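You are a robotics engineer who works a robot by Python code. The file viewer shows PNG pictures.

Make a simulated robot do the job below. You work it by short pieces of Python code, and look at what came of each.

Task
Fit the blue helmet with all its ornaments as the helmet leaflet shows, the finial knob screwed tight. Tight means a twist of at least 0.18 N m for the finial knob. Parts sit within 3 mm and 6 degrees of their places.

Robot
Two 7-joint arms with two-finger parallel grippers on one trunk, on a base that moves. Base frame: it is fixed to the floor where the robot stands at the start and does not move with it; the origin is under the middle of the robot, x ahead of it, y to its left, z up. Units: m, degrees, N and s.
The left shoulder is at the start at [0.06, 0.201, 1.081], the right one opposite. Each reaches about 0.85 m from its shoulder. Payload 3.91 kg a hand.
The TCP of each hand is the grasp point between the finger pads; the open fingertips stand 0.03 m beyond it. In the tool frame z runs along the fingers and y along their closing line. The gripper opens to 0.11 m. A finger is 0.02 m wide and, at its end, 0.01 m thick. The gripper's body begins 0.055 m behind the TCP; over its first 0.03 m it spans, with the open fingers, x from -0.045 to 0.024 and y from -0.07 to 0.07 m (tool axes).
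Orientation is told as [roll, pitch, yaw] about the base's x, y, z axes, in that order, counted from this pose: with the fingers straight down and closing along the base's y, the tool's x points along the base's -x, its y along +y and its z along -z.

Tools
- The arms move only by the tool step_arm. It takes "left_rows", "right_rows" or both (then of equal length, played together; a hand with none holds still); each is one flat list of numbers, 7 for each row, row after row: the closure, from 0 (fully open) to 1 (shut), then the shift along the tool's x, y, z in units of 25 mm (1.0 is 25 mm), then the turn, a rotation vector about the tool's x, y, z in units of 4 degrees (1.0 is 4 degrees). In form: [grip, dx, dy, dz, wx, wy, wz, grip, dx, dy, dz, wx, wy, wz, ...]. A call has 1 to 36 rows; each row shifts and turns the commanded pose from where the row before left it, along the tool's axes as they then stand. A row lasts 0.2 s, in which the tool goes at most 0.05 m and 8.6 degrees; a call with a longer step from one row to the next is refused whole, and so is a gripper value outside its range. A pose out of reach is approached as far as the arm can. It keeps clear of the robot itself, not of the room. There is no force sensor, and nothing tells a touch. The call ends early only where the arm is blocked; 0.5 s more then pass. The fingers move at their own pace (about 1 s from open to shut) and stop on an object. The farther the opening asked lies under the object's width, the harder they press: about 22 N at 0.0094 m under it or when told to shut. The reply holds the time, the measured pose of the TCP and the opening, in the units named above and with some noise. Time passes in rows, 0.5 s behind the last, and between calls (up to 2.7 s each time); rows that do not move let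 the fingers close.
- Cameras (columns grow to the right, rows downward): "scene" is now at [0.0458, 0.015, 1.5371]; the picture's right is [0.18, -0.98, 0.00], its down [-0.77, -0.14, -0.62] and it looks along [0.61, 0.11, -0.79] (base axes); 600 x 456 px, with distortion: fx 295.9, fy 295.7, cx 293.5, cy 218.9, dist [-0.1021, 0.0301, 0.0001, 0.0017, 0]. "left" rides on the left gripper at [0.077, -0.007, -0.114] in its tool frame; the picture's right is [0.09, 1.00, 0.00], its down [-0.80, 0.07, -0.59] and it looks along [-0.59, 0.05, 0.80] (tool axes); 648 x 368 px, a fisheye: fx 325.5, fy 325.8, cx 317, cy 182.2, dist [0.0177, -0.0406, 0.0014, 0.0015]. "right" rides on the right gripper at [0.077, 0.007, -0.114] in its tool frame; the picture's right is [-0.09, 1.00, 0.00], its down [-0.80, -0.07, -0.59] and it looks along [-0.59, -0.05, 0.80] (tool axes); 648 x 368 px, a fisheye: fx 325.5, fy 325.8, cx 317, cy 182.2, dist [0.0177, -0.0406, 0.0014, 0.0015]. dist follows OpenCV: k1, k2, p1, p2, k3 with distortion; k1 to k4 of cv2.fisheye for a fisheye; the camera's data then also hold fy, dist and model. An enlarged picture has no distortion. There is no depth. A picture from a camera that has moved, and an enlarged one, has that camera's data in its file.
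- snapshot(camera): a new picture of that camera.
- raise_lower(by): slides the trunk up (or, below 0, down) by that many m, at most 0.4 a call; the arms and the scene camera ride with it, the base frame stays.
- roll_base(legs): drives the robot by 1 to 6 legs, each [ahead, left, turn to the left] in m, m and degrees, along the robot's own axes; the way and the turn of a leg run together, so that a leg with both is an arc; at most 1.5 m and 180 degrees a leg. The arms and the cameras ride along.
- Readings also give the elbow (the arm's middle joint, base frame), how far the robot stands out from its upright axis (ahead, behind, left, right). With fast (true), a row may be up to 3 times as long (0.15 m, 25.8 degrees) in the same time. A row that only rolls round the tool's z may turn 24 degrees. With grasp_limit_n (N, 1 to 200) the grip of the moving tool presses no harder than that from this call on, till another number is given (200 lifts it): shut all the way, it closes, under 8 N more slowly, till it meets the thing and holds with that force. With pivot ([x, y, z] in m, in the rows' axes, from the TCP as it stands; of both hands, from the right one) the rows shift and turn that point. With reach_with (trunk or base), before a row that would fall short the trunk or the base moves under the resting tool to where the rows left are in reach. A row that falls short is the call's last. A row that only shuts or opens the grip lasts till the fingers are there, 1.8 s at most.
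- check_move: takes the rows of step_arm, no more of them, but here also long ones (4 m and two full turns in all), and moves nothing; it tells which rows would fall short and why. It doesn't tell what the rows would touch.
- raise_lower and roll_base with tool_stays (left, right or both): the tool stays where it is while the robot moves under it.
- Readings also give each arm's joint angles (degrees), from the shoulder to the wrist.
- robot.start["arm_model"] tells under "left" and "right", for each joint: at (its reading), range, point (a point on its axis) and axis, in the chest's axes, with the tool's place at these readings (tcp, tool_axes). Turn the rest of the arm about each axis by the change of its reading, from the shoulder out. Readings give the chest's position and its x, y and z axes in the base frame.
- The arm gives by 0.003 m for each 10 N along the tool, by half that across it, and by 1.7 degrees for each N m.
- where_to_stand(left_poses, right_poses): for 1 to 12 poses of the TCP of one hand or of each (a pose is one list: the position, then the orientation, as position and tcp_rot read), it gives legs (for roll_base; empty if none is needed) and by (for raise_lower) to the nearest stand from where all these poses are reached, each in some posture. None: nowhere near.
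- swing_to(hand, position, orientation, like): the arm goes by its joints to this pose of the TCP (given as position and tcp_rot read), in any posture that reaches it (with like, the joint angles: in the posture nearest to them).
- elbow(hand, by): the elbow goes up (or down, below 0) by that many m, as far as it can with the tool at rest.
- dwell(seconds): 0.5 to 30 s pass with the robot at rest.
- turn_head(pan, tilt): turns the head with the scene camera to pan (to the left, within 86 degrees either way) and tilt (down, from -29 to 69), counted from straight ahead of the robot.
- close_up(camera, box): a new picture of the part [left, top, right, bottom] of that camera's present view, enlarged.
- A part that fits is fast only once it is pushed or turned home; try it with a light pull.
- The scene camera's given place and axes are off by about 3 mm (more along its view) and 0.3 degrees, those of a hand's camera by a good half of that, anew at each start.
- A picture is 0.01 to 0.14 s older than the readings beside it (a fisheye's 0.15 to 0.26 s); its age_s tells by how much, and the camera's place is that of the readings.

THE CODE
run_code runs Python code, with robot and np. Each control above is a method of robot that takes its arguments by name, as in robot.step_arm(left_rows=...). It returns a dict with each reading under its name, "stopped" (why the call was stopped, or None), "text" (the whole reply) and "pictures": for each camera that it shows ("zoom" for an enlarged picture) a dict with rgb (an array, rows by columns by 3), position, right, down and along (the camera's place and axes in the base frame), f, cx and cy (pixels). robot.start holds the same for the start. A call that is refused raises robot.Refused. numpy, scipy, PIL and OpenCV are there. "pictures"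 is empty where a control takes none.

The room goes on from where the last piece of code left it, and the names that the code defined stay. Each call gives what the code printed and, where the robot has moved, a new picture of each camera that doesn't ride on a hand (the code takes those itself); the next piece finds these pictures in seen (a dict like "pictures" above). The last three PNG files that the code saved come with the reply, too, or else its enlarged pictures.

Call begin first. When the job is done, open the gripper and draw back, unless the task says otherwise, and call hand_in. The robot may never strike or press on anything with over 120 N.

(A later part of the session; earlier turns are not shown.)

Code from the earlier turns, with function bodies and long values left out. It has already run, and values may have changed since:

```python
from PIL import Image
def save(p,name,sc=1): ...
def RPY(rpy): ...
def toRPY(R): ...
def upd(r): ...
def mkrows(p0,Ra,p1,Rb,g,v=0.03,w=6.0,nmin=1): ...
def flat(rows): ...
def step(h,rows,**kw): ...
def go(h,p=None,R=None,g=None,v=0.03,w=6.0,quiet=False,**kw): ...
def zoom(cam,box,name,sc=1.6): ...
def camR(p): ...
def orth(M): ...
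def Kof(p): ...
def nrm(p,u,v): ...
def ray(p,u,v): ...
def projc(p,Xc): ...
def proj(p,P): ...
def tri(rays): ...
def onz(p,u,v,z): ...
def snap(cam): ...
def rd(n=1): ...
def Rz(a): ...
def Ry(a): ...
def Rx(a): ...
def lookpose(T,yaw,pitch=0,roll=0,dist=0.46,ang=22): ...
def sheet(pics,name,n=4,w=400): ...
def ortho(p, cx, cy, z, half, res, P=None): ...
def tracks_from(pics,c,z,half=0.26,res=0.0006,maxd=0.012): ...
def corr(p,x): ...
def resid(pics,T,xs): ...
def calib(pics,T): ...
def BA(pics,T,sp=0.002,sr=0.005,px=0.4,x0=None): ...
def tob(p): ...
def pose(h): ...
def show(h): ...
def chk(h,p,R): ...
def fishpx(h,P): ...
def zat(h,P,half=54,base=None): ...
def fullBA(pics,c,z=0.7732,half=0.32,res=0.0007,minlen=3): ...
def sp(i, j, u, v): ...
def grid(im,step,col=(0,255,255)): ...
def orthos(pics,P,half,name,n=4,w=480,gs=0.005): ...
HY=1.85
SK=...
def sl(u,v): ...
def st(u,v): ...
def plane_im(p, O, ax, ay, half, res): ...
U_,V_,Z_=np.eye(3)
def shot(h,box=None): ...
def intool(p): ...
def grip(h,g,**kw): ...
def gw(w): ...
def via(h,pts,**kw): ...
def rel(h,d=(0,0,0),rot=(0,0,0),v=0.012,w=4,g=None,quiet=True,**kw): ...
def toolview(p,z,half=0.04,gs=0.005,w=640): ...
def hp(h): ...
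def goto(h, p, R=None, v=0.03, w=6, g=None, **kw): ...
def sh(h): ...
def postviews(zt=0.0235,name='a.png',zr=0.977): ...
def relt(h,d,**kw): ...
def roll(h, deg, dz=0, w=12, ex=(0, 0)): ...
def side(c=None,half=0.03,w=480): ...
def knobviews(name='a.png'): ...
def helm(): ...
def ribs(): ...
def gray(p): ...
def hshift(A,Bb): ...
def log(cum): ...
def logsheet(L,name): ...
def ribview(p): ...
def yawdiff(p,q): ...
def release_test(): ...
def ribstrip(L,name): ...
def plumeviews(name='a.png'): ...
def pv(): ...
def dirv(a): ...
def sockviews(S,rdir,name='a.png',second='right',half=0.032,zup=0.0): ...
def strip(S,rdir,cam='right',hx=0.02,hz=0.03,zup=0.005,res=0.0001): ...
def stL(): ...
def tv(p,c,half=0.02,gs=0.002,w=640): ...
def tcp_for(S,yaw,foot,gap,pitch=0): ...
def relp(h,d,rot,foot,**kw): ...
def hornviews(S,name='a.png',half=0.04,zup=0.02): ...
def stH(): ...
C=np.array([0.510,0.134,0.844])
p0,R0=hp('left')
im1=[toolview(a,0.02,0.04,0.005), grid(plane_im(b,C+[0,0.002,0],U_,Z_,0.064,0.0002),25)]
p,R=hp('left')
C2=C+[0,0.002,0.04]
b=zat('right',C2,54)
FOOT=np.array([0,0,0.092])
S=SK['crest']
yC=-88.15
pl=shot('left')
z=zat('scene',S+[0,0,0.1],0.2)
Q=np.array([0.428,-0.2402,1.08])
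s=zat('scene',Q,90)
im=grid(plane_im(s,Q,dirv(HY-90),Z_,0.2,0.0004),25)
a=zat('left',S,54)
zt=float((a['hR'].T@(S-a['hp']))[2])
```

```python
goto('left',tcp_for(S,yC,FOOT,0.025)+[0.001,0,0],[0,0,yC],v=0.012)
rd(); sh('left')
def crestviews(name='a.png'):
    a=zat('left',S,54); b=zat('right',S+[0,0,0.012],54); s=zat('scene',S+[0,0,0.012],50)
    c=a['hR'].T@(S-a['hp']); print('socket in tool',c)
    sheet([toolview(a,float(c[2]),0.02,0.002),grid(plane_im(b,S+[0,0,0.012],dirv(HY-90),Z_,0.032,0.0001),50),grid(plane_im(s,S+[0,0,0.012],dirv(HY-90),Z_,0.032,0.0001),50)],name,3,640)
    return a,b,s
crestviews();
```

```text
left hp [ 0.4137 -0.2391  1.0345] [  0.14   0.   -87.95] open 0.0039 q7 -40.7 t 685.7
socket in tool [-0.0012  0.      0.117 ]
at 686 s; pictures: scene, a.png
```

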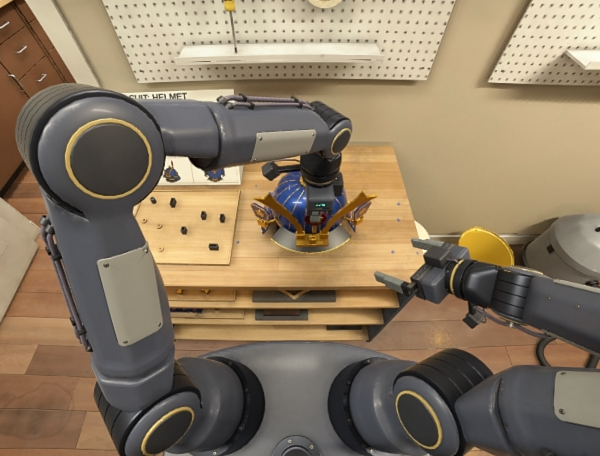

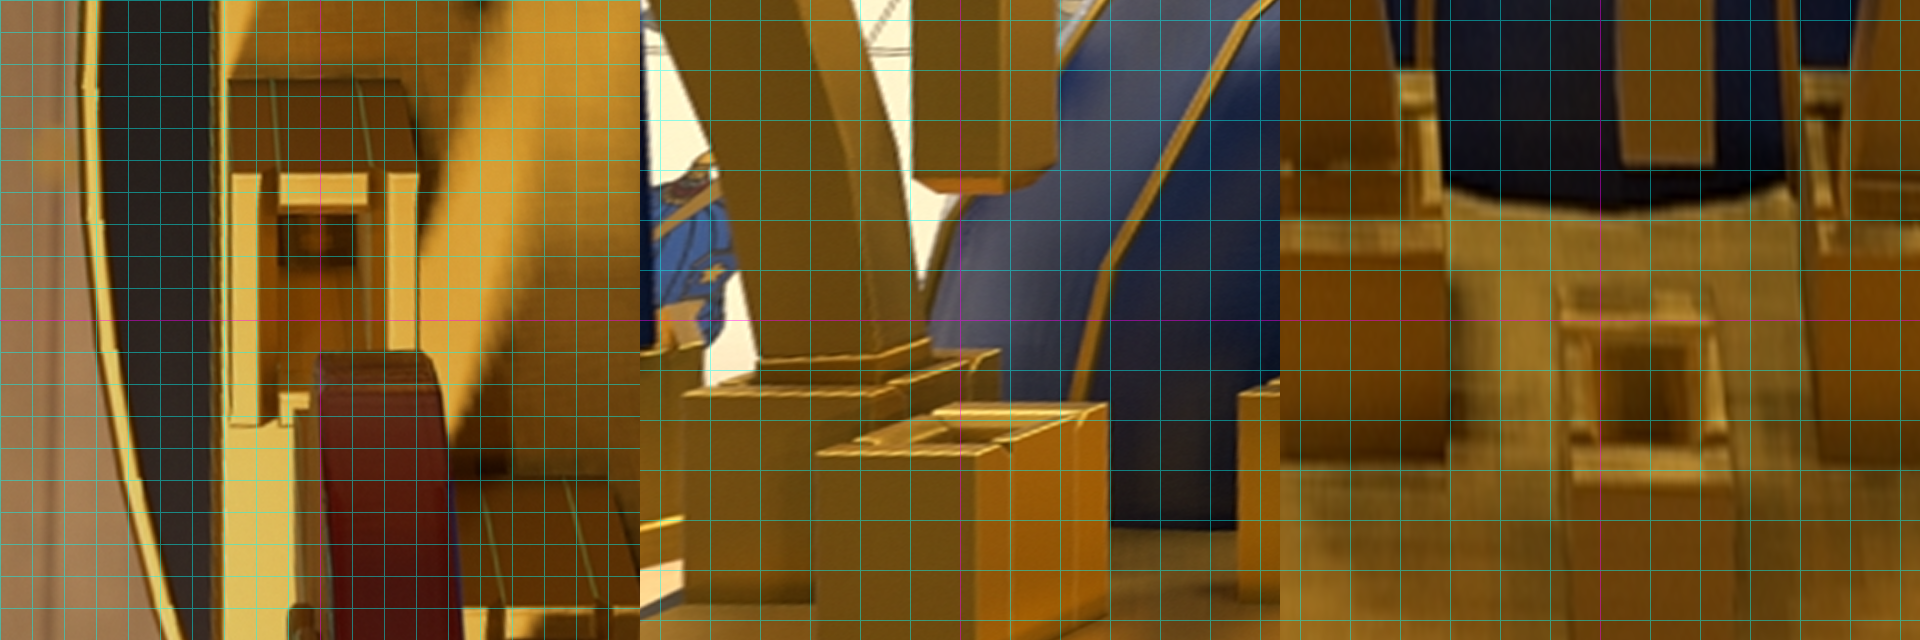

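```python
rel('left',[0,0.0023,-0.020],v=0.004)
rd(); sh('left')
crestviews();
```

```text
left hp [ 0.415  -0.2379  1.0142] [  0.09   0.04 -87.91] open 0.0039 q7 -40.4 t 687.9
socket in tool [-0.0024 -0.0011  0.0967]
at 688 s; pictures: scene, a.png
```

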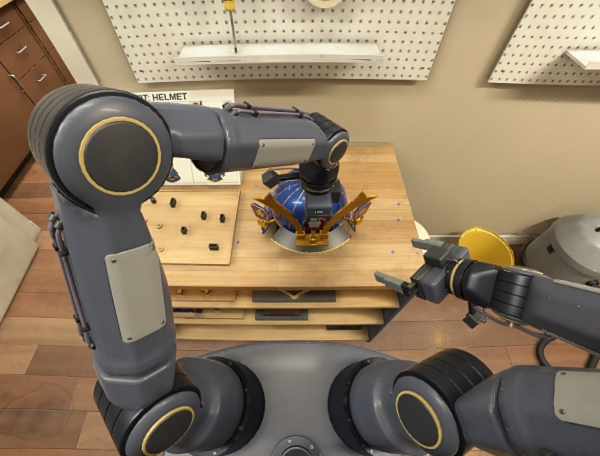

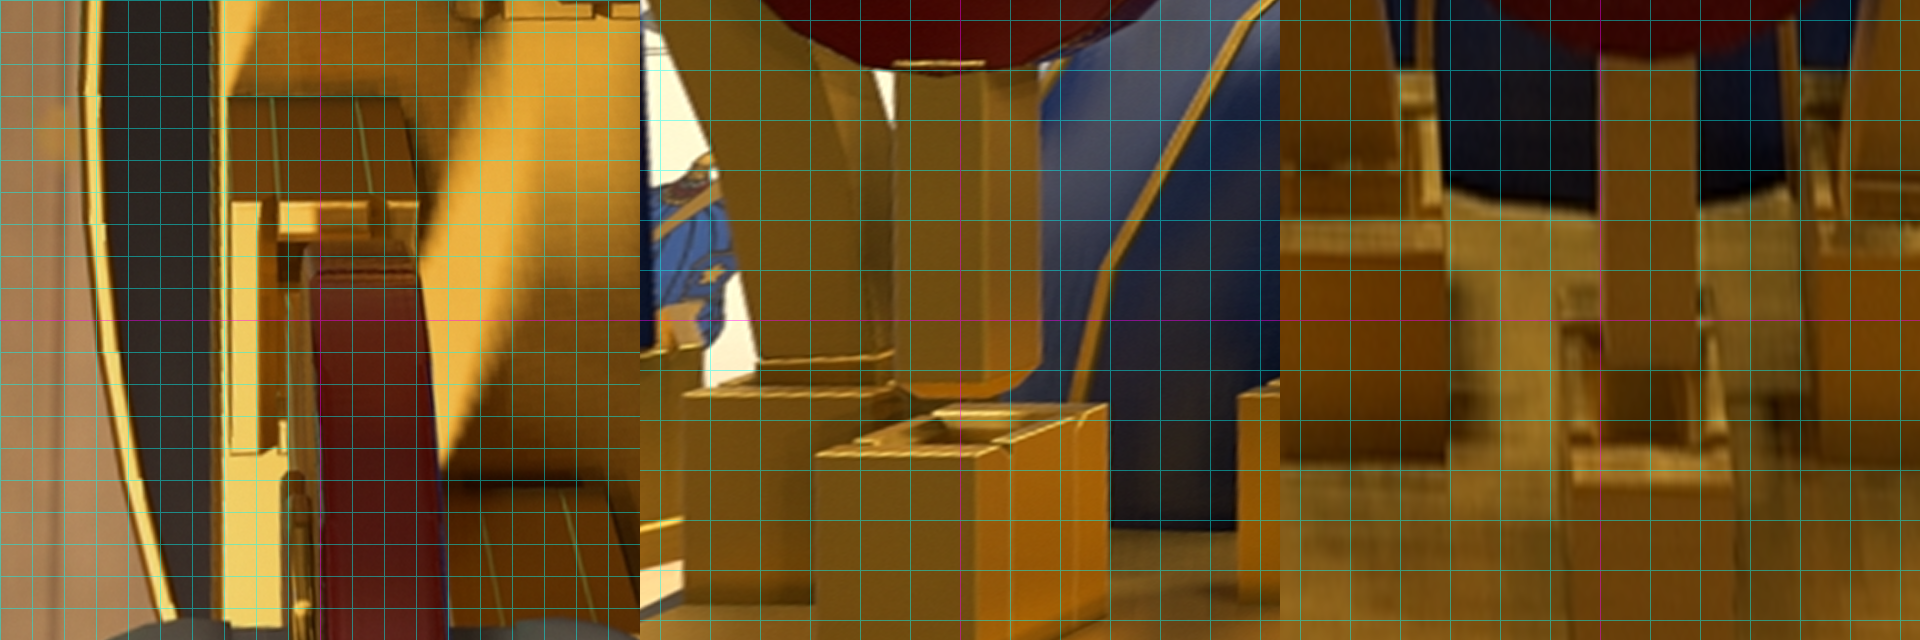

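```python
rel('left',[-0.0001,0.0004,-0.008],v=0.002)
rd(); sh('left')
crestviews();
```

```text
left hp [ 0.4164 -0.2372  1.007 ] [  0.08  -0.05 -87.97] open 0.0039 q7 -40.4 t 689.8
socket in tool [-0.0029 -0.0025  0.0895]
at 690 s; pictures: scene, a.png
```

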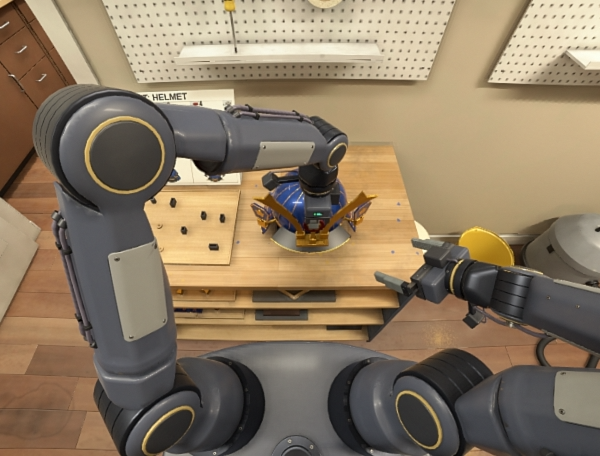

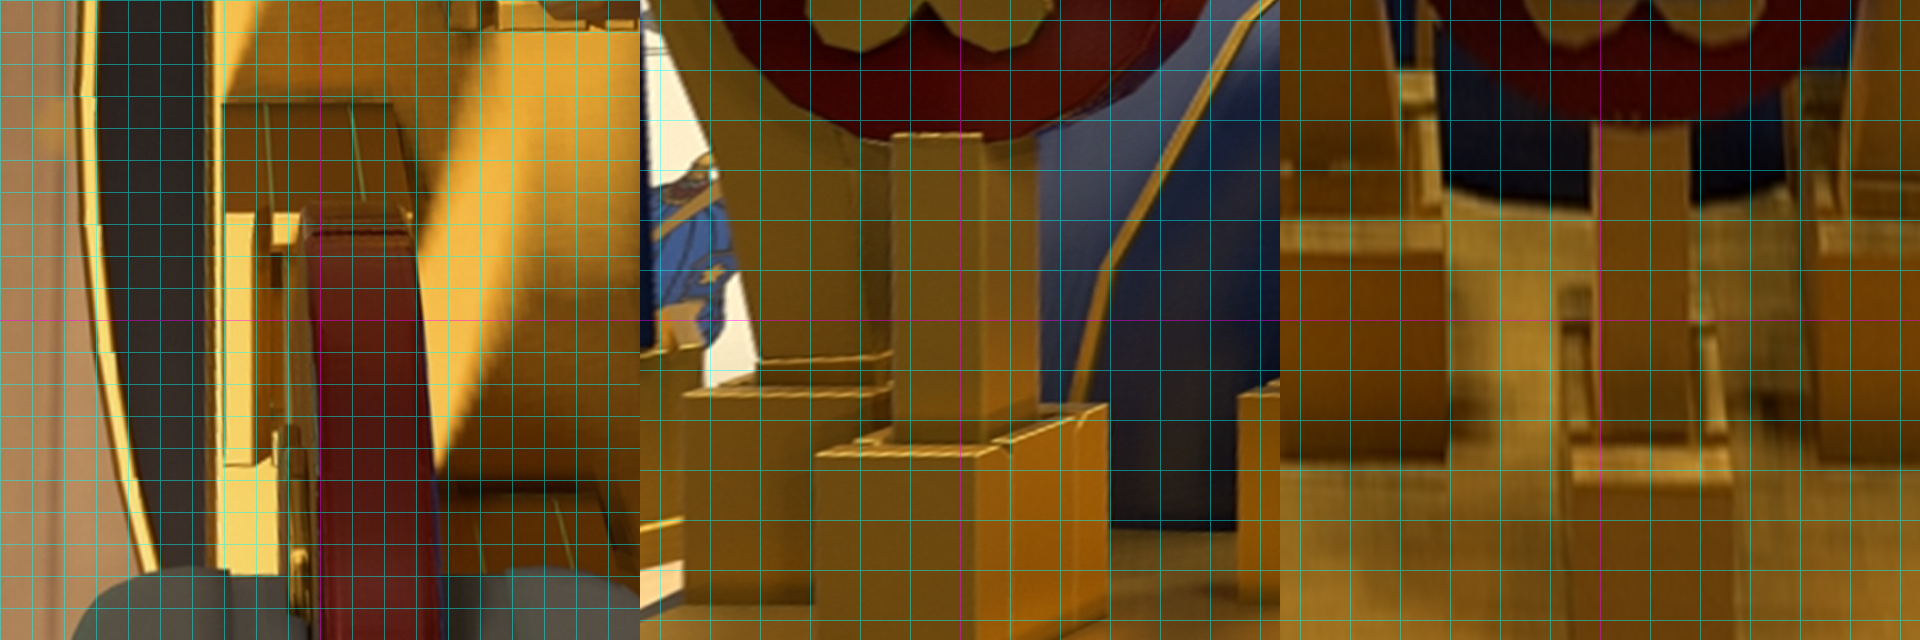

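```python
rel('left',[-0.0005,0,-0.014],v=0.002)
rd(); sh('left')
crestviews();
s=zat('scene',Q,90)
Image.fromarray(np.array(grid(plane_im(s,Q-[0,0,0.06],dirv(HY-90),Z_,0.16,0.0004),25))).save('b.png')
```

```text
left hp [ 0.4139 -0.2368  0.9939] [  0.3   -0.07 -87.94] open 0.0039 q7 -39.8 t 692.6
socket in tool [-0.0035 -0.0003  0.0765]
at 693 s; pictures: scene, a.png, b.png
```

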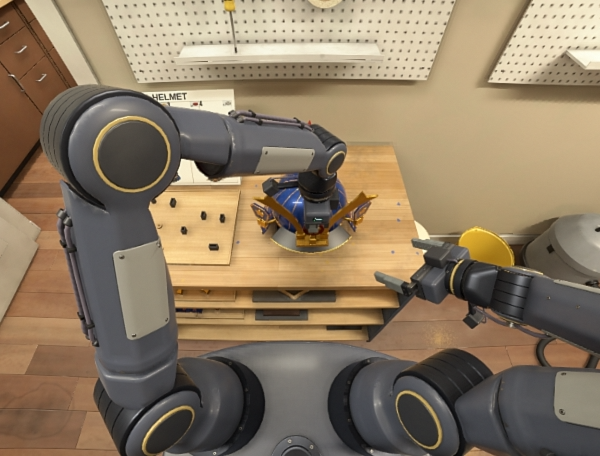

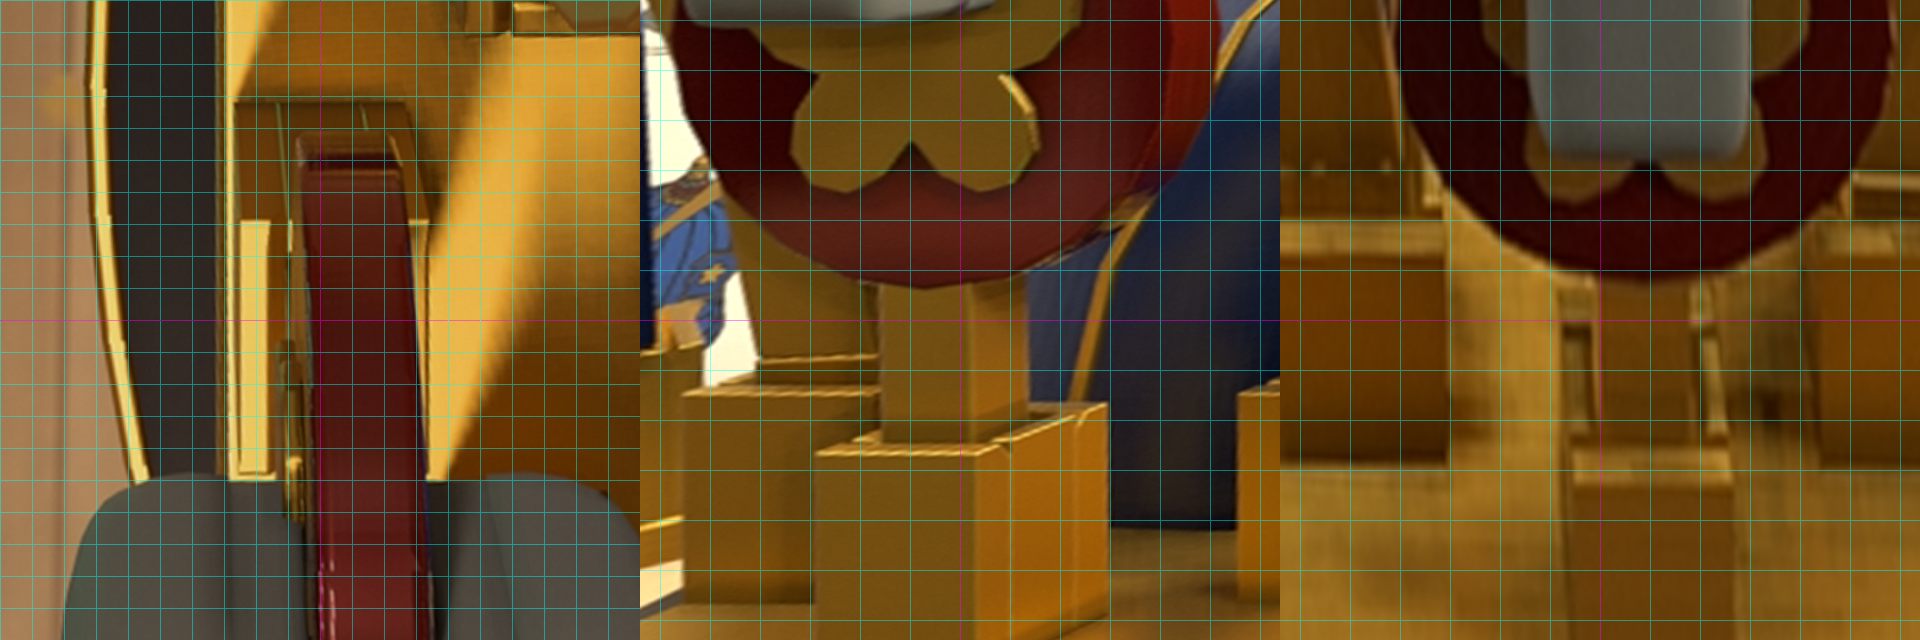

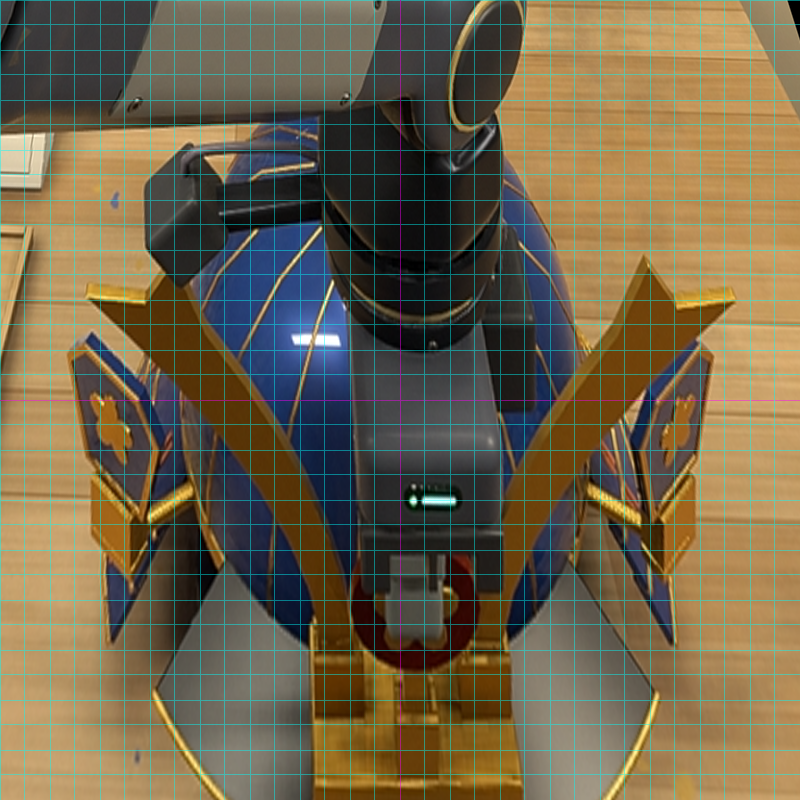

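```python
rel('left',[0.0003,0,-0.005],v=0.002)
rd(); sh('left')
crestviews('a.png');
rel('left',[0,0,-0.0025],v=0.002)
rd(); sh('left')
crestviews('b.png');
```

```text
left hp [ 0.4135 -0.2354  0.9884] [  0.15  -0.34 -88.  ] open 0.0039 q7 -40.1 t 694.0
socket in tool [-0.0045  0.0004  0.0709]
left hp [ 0.4145 -0.2368  0.9898] [  0.11  -0.12 -87.98] open 0.0039 q7 -40.0 t 694.9
socket in tool [-0.0034 -0.0005  0.0723]
at 695 s; pictures: scene, a.png, b.png
```

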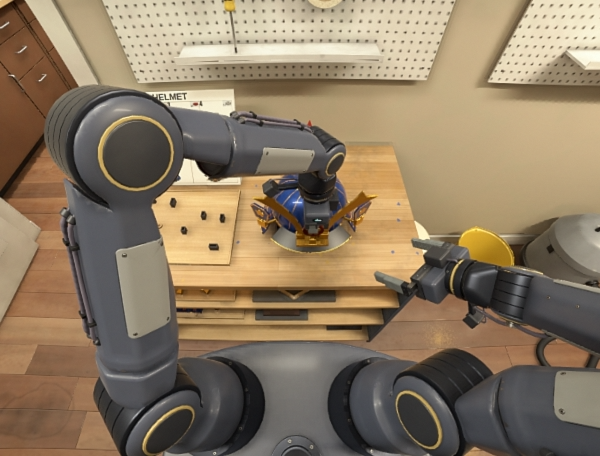

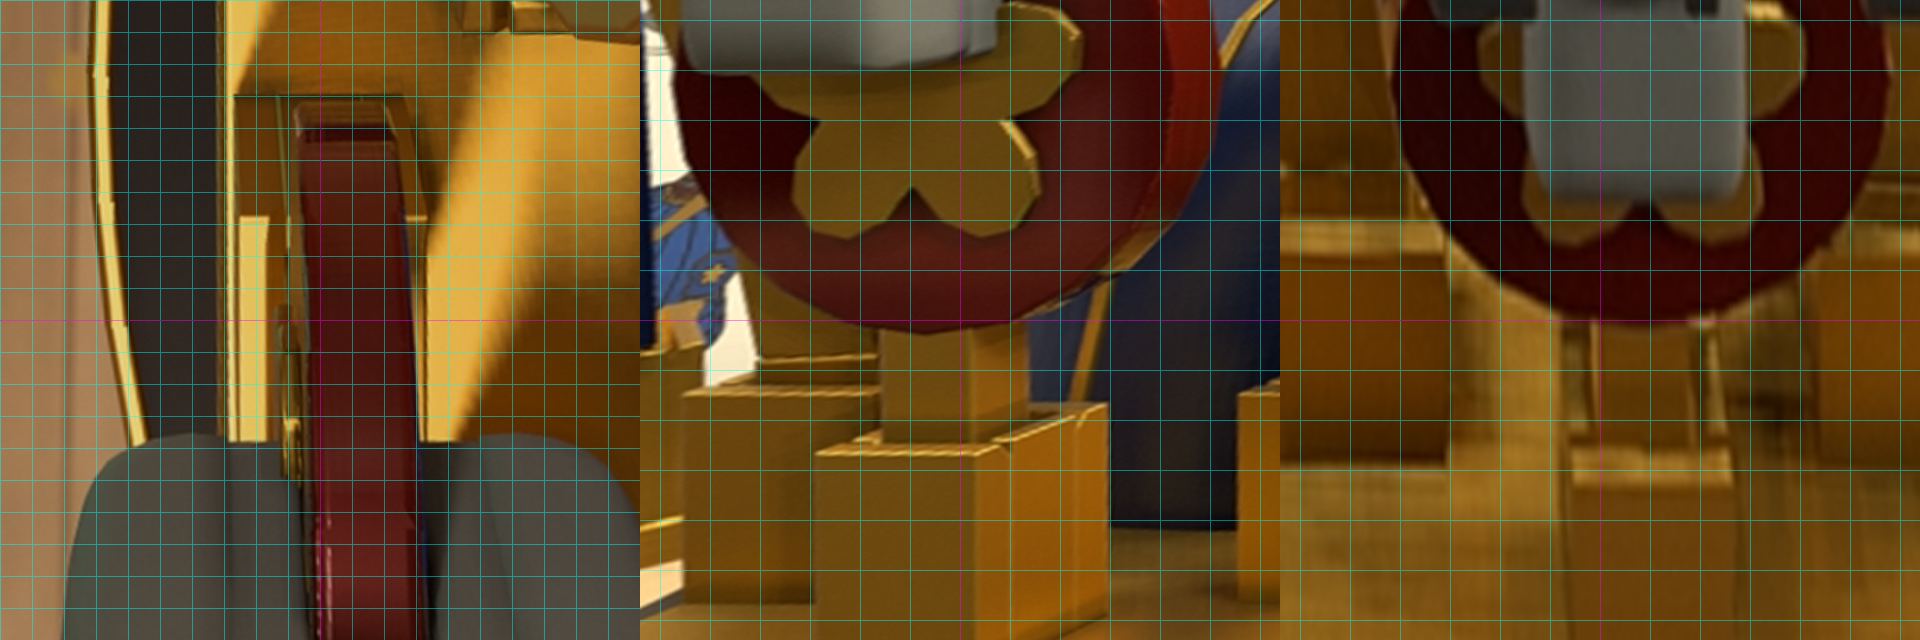

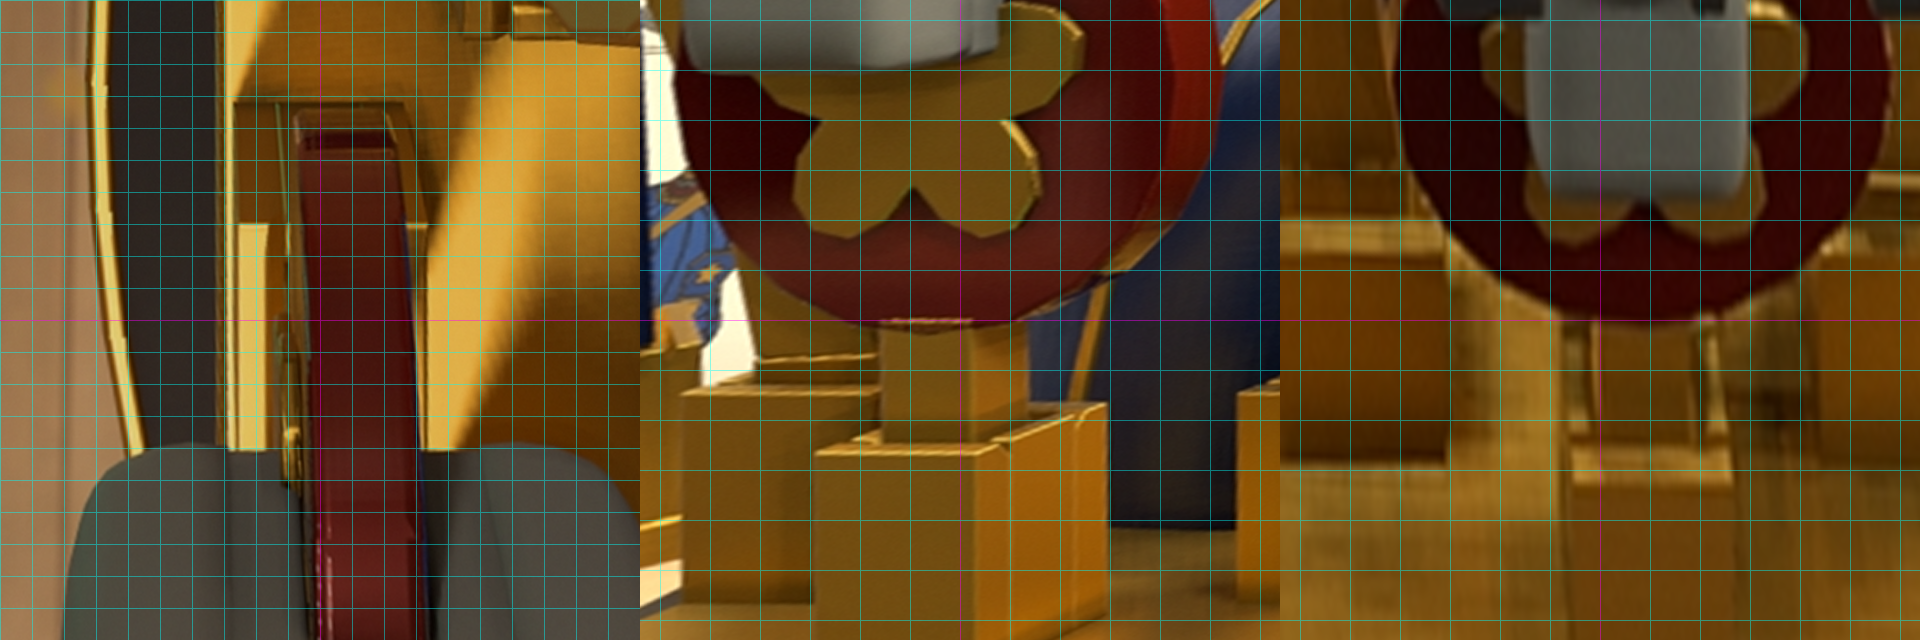

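```python
rel('left',[0,0,0.0025],v=0.002)
grip('left',gw(0.02))
rd(); sh('left')
crestviews('a.png');
rel('left',[0,0,0.035],v=0.005)
rel('left',[0,0,0.15],v=0.015)
rd(); sh('left')
crestviews('b.png');
pl=shot('left'); save(pl,'c.png',2)
```

```text
left hp [ 0.4131 -0.2354  0.9883] [  0.01   0.33 -88.02] open 0.0199 q7 -39.9 t 696.9
socket in tool [-0.0054  0.0009  0.0708]
left hp [ 0.414  -0.2341  1.1724] [ -0.03   0.31 -88.06] open 0.0199 q7 -43.0 t 701.7
socket in tool [-0.0071 -0.0002  0.2549]
at 702 s; pictures: scene, a.png, b.png, c.png
```

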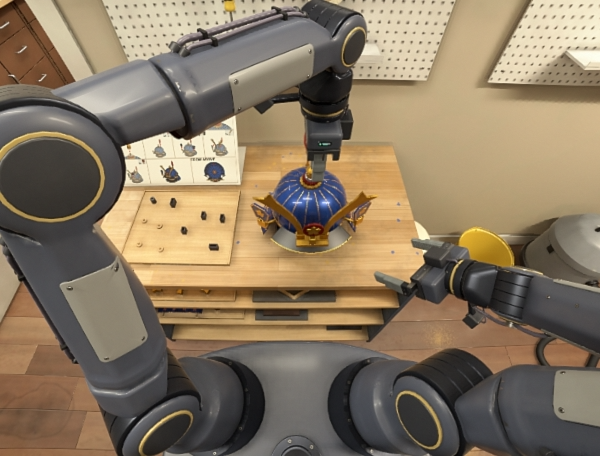

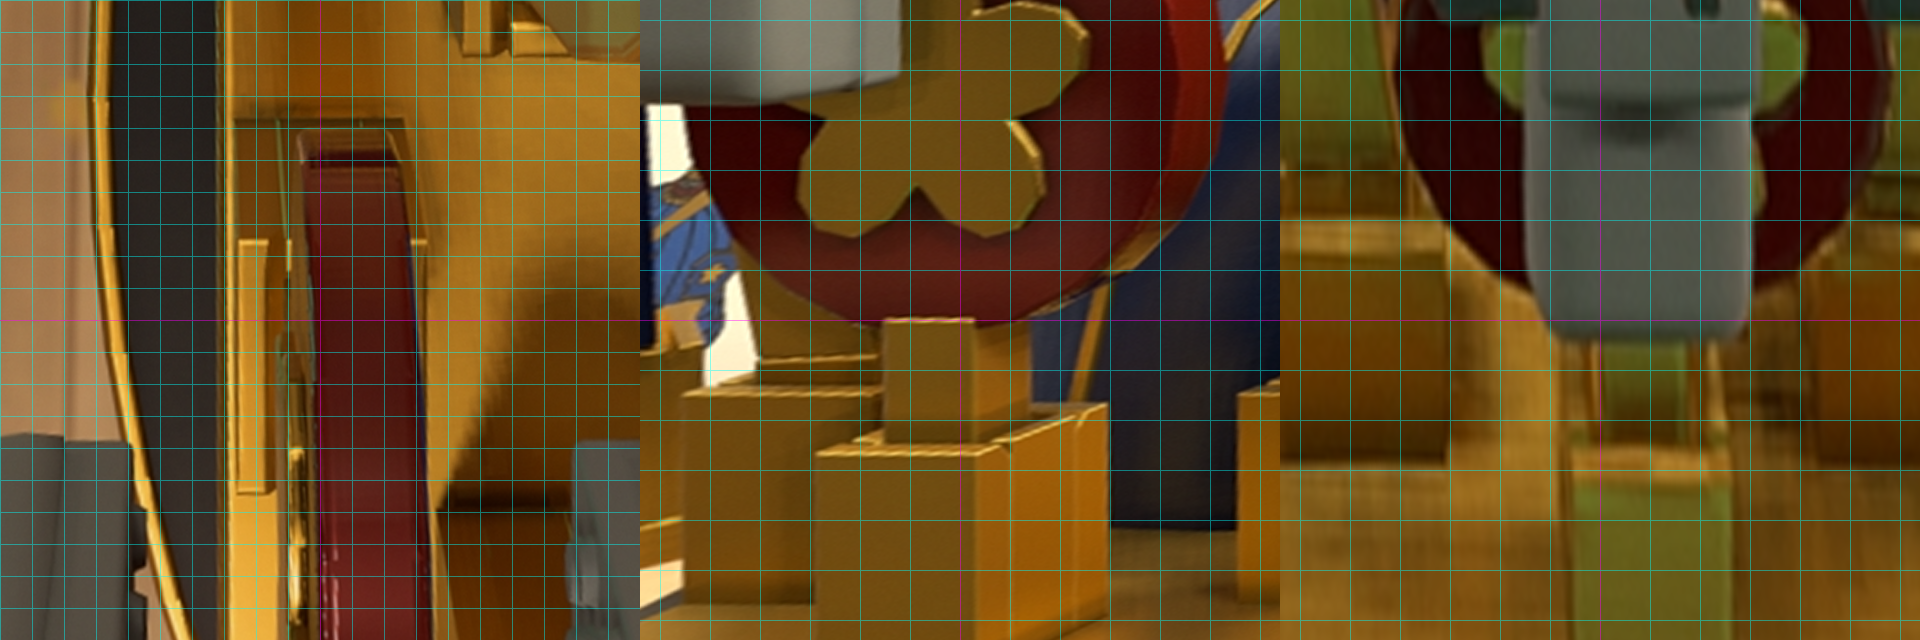

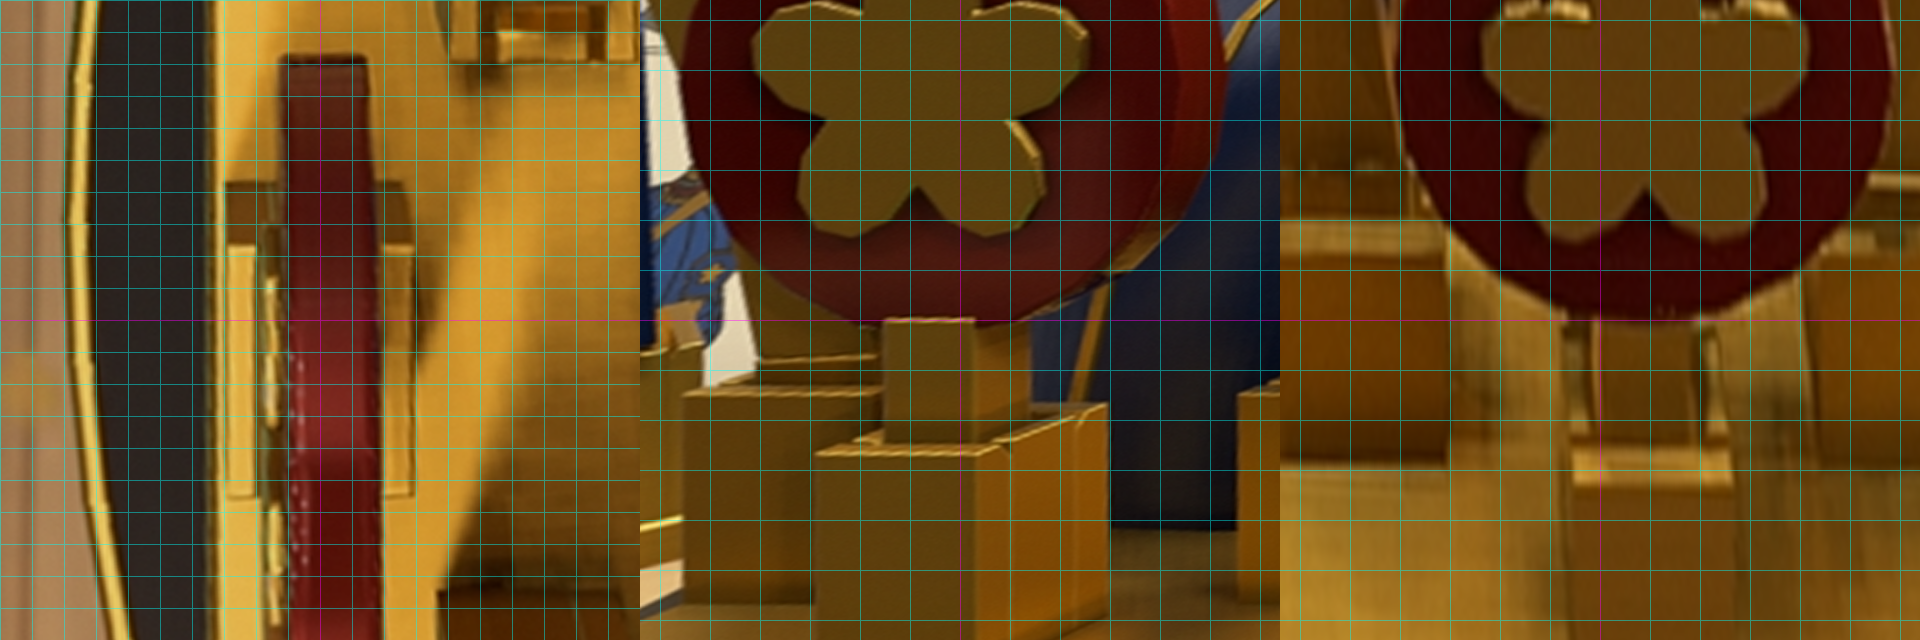

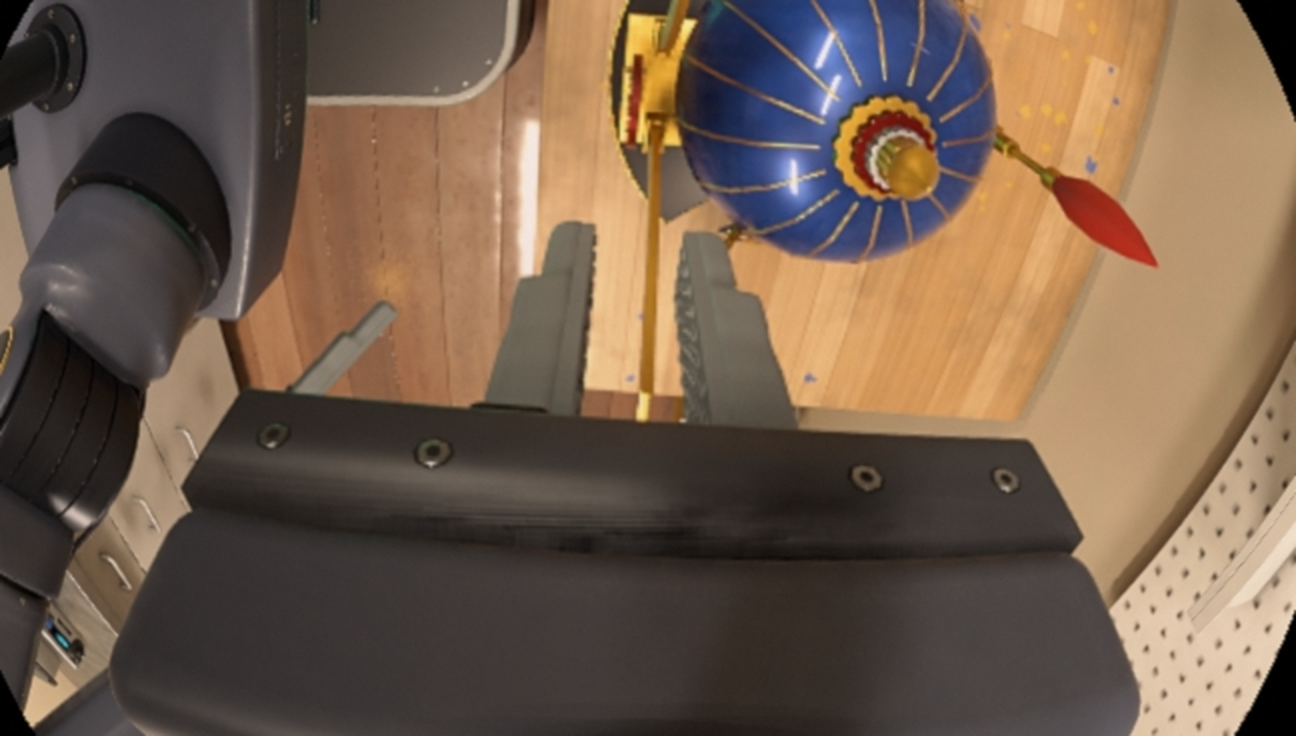

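```python
ok=via('left',[([0.40,-0.05,1.20],[0,0,-45]),([0.36,0.12,1.12],[0,-20,0]),([0.40,0.16,1.02],[0,-55,0])],v=0.03)
grip('left',0)
rd(); sh('left')
pl=shot('left'); 
Image.fromarray(pl['rgb'][::-1,::-1]).resize((1296,736),Image.LANCZOS).save('a.png')
z=shot('scene',[235,110,395,270]); save(z,'b.png',2)
z=shot('scene',[95,85,245,195]); save(z,'c.png',2)
```

```text
left pos [ 0.3994 -0.05    1.2004] rpy [  0.1  -0.2 -45.1] open 0.0199 q [-34.2, 11.1, -10.5, 87.3, -16.3, 89.7, -20.4] t 704.2
left pos [0.3563 0.1201 1.12  ] rpy [  0.1 -20.2   0.3] open 0.0199 q [-22.9, -14.6, -24.4, 116.1, -28.8, 58.1, 5.9] t 706.6
left pos [0.4025 0.16   1.0202] rpy [  0.  -55.   -0.1] open 0.0199 q [-60.8, -11.8, -91.4, 136.7, -36.0, -13.5, -8.4] t 708.4
left hp [0.4017 0.1607 1.0204] [ -0.42 -54.6    0.44] open 0.11 q7 -8.4 t 710.3
at 710 s; pictures: scene, a.png, b.png, c.png
```

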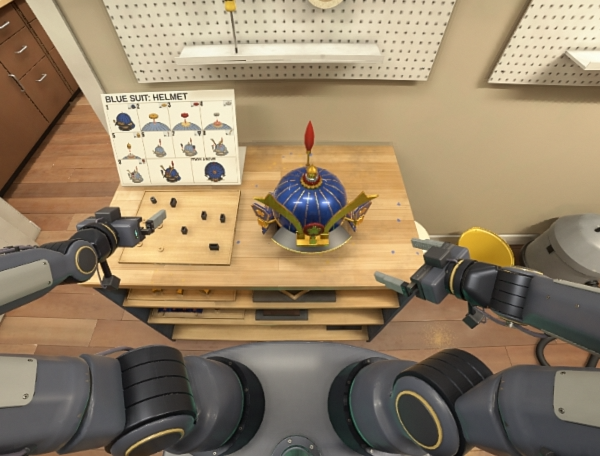

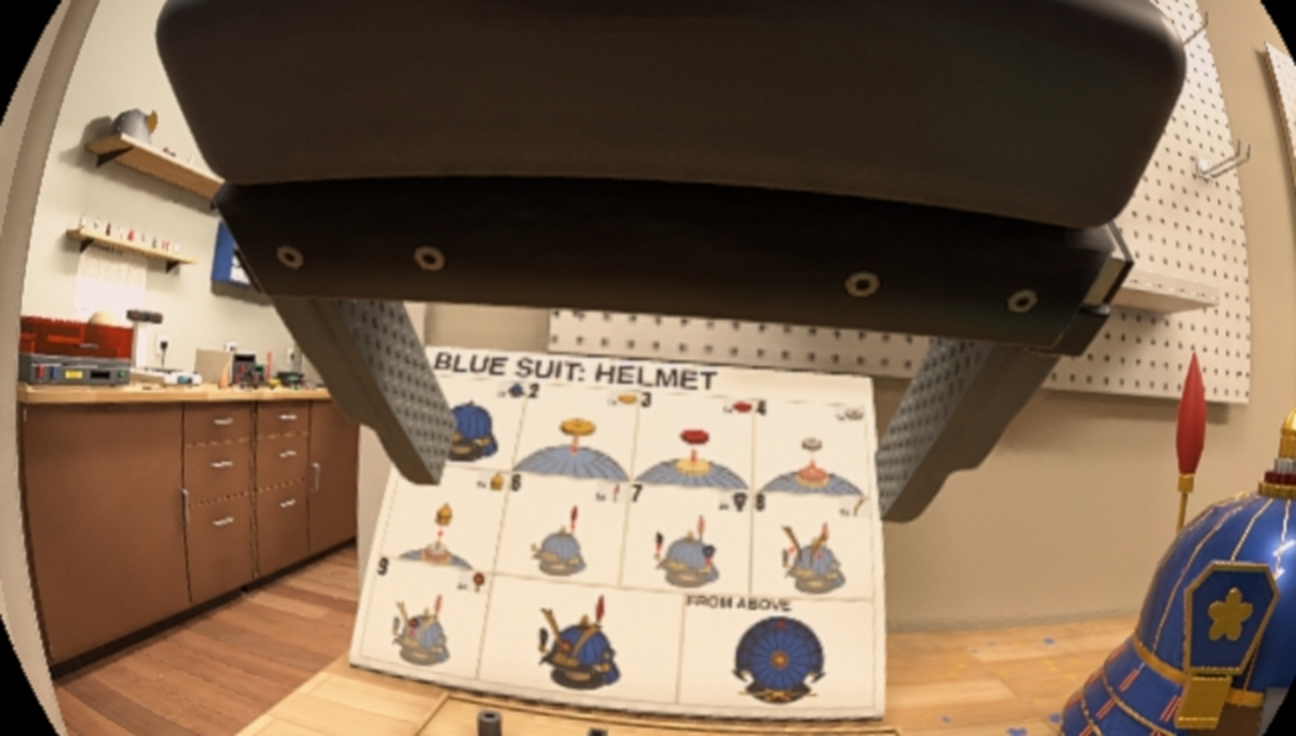

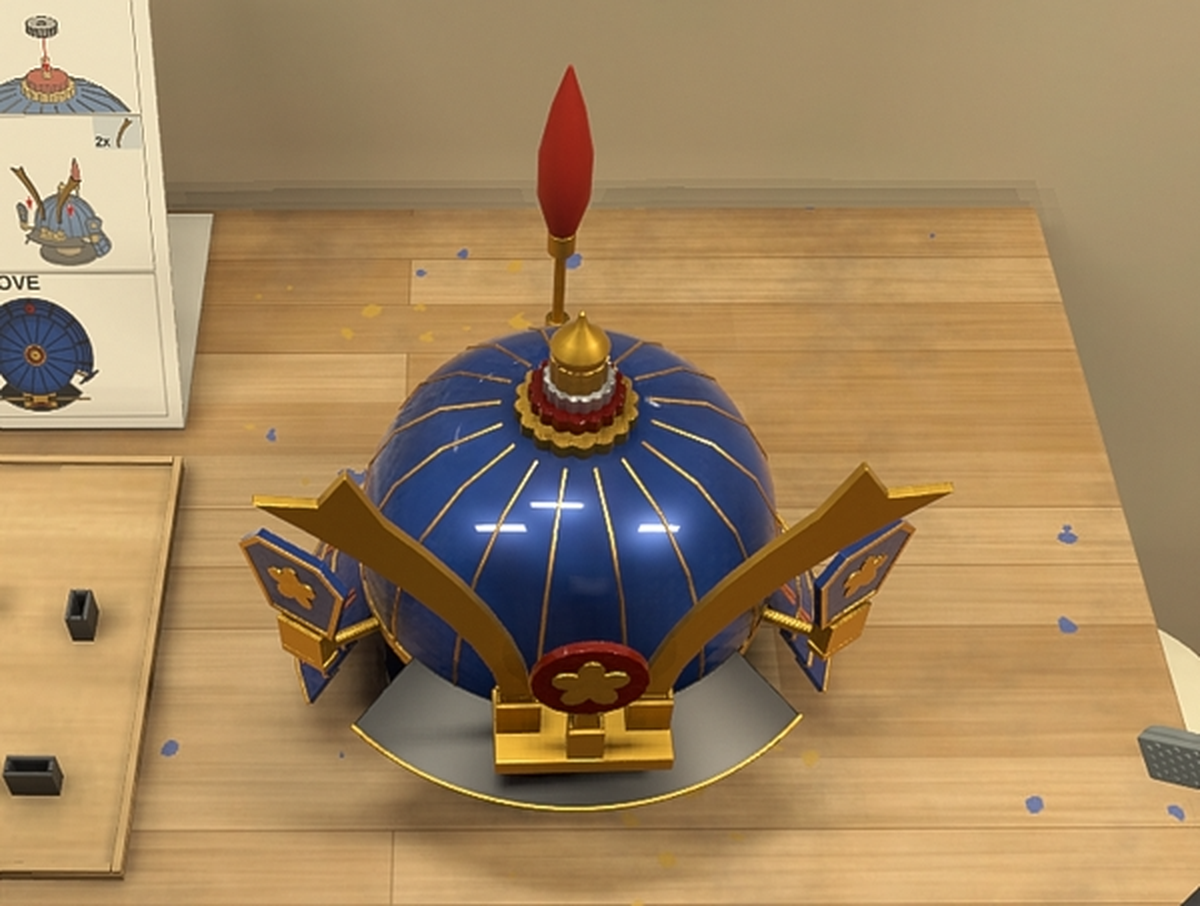

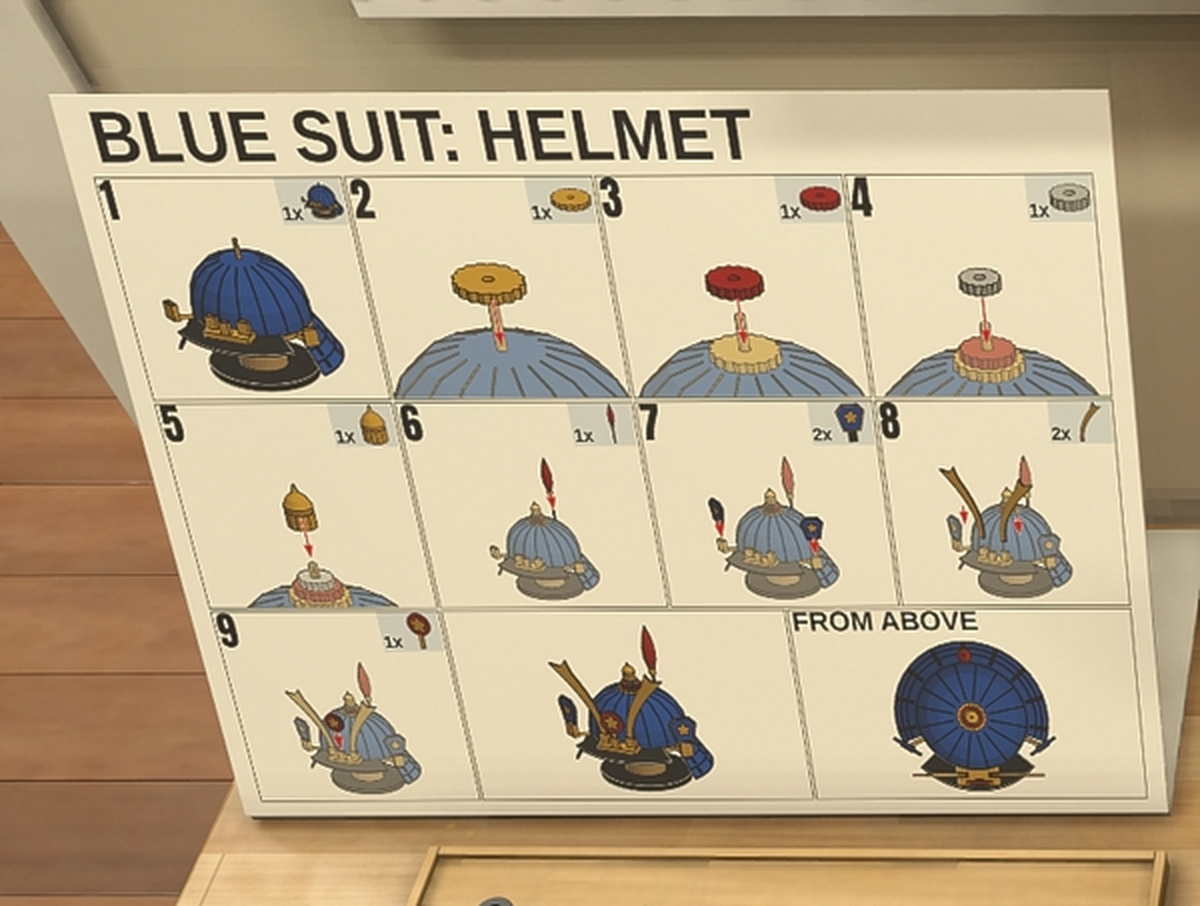

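```python
ok=via('left',[([0.44,0.12,1.04],[0,-50,-30]),([0.47,0.07,1.05],[0,-55,-70])],v=0.03)
rd(); sh('left')
K=np.array([0.541,-0.2365,1.005])
a=zat('left',K,54)
im1=grid(plane_im(a,K,dirv(180+15),Z_,0.048,0.00015),0.005/0.00015)
a2=zat('left',K+[0,0,-0.03],130)
im2=plane_im(a2,K+[0,0,-0.03],dirv(180+15),Z_,0.2,0.000625)
sheet([im1,im2],'a.png',2,640)
```

```text
left pos [0.4418 0.1207 1.039 ] rpy [  0.2 -50.3 -30.1] open 0.11 q [-78.6, -40.9, -85.2, 120.1, -44.5, 27.7, -25.0] t 711.9
left pos [0.4677 0.0693 1.0505] rpy [  0.  -55.2 -70. ] open 0.11 q [-101.6, -62.8, -84.6, 98.5, -36.5, 63.9, -57.8] t 713.6
left hp [0.4692 0.0694 1.0511] [ -0.58 -54.97 -69.43] open 0.11 q7 -57.7 t 714.1
at 714 s; pictures: scene, a.png
```

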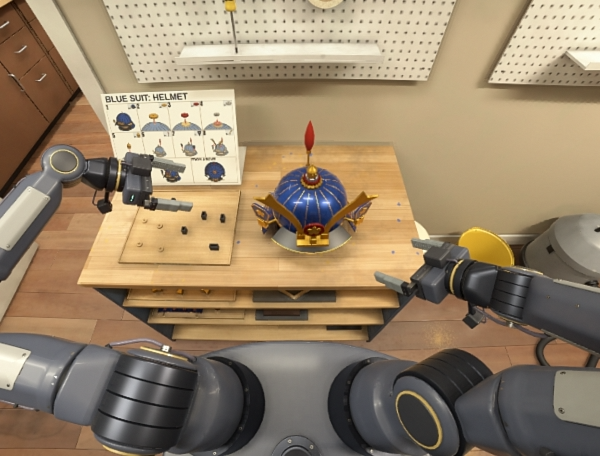

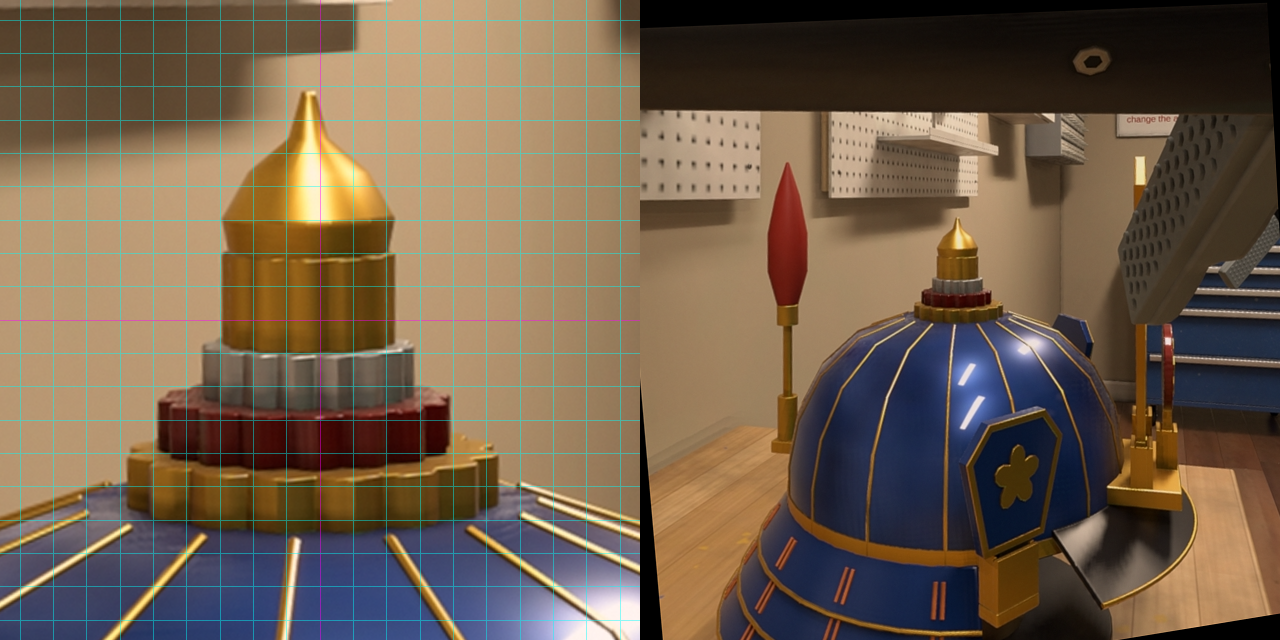

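```python
via('left',[([0.42,0.14,1.07],[0,-50,-35]),([0.35,0.17,1.08],[0,-45,-15])],v=0.03)
via('right',[([0.28,-0.49,1.04],[0,-48,32])],v=0.02)
grip('right',0)
robot.dwell(seconds=3)
sh('left'); sh('right')
z=shot('scene',[235,110,395,270]); save(z,'a.png',2)
```

```text
left pos [0.4199 0.1393 1.071 ] rpy [  0.  -49.8 -35.1] open 0.11 q [-73.0, -46.0, -75.2, 115.6, -38.9, 41.7, -34.0] t 715.9
left pos [0.3506 0.1705 1.0794] rpy [  0.6 -45.1 -15.4] open 0.11 q [-42.6, -39.0, -55.8, 126.9, -39.4, 36.2, -18.7] t 717.2
right pos [ 0.2812 -0.4895  1.0389] rpy [ -0.3 -48.1  32.2] open 0.1101 q [4.2, -24.8, -38.6, 141.8, 29.3, 37.3, -102.9] t 719.4
left hp [0.3502 0.171  1.0788] [  0.16 -45.04 -15.03] open 0.11 q7 -18.8 t 719.6
right hp [ 0.2811 -0.4906  1.039 ] [ -0.7  -47.87  32.59] open 0.1101 q7 -102.9 t 719.6
at 723 s; pictures: scene, a.png
```

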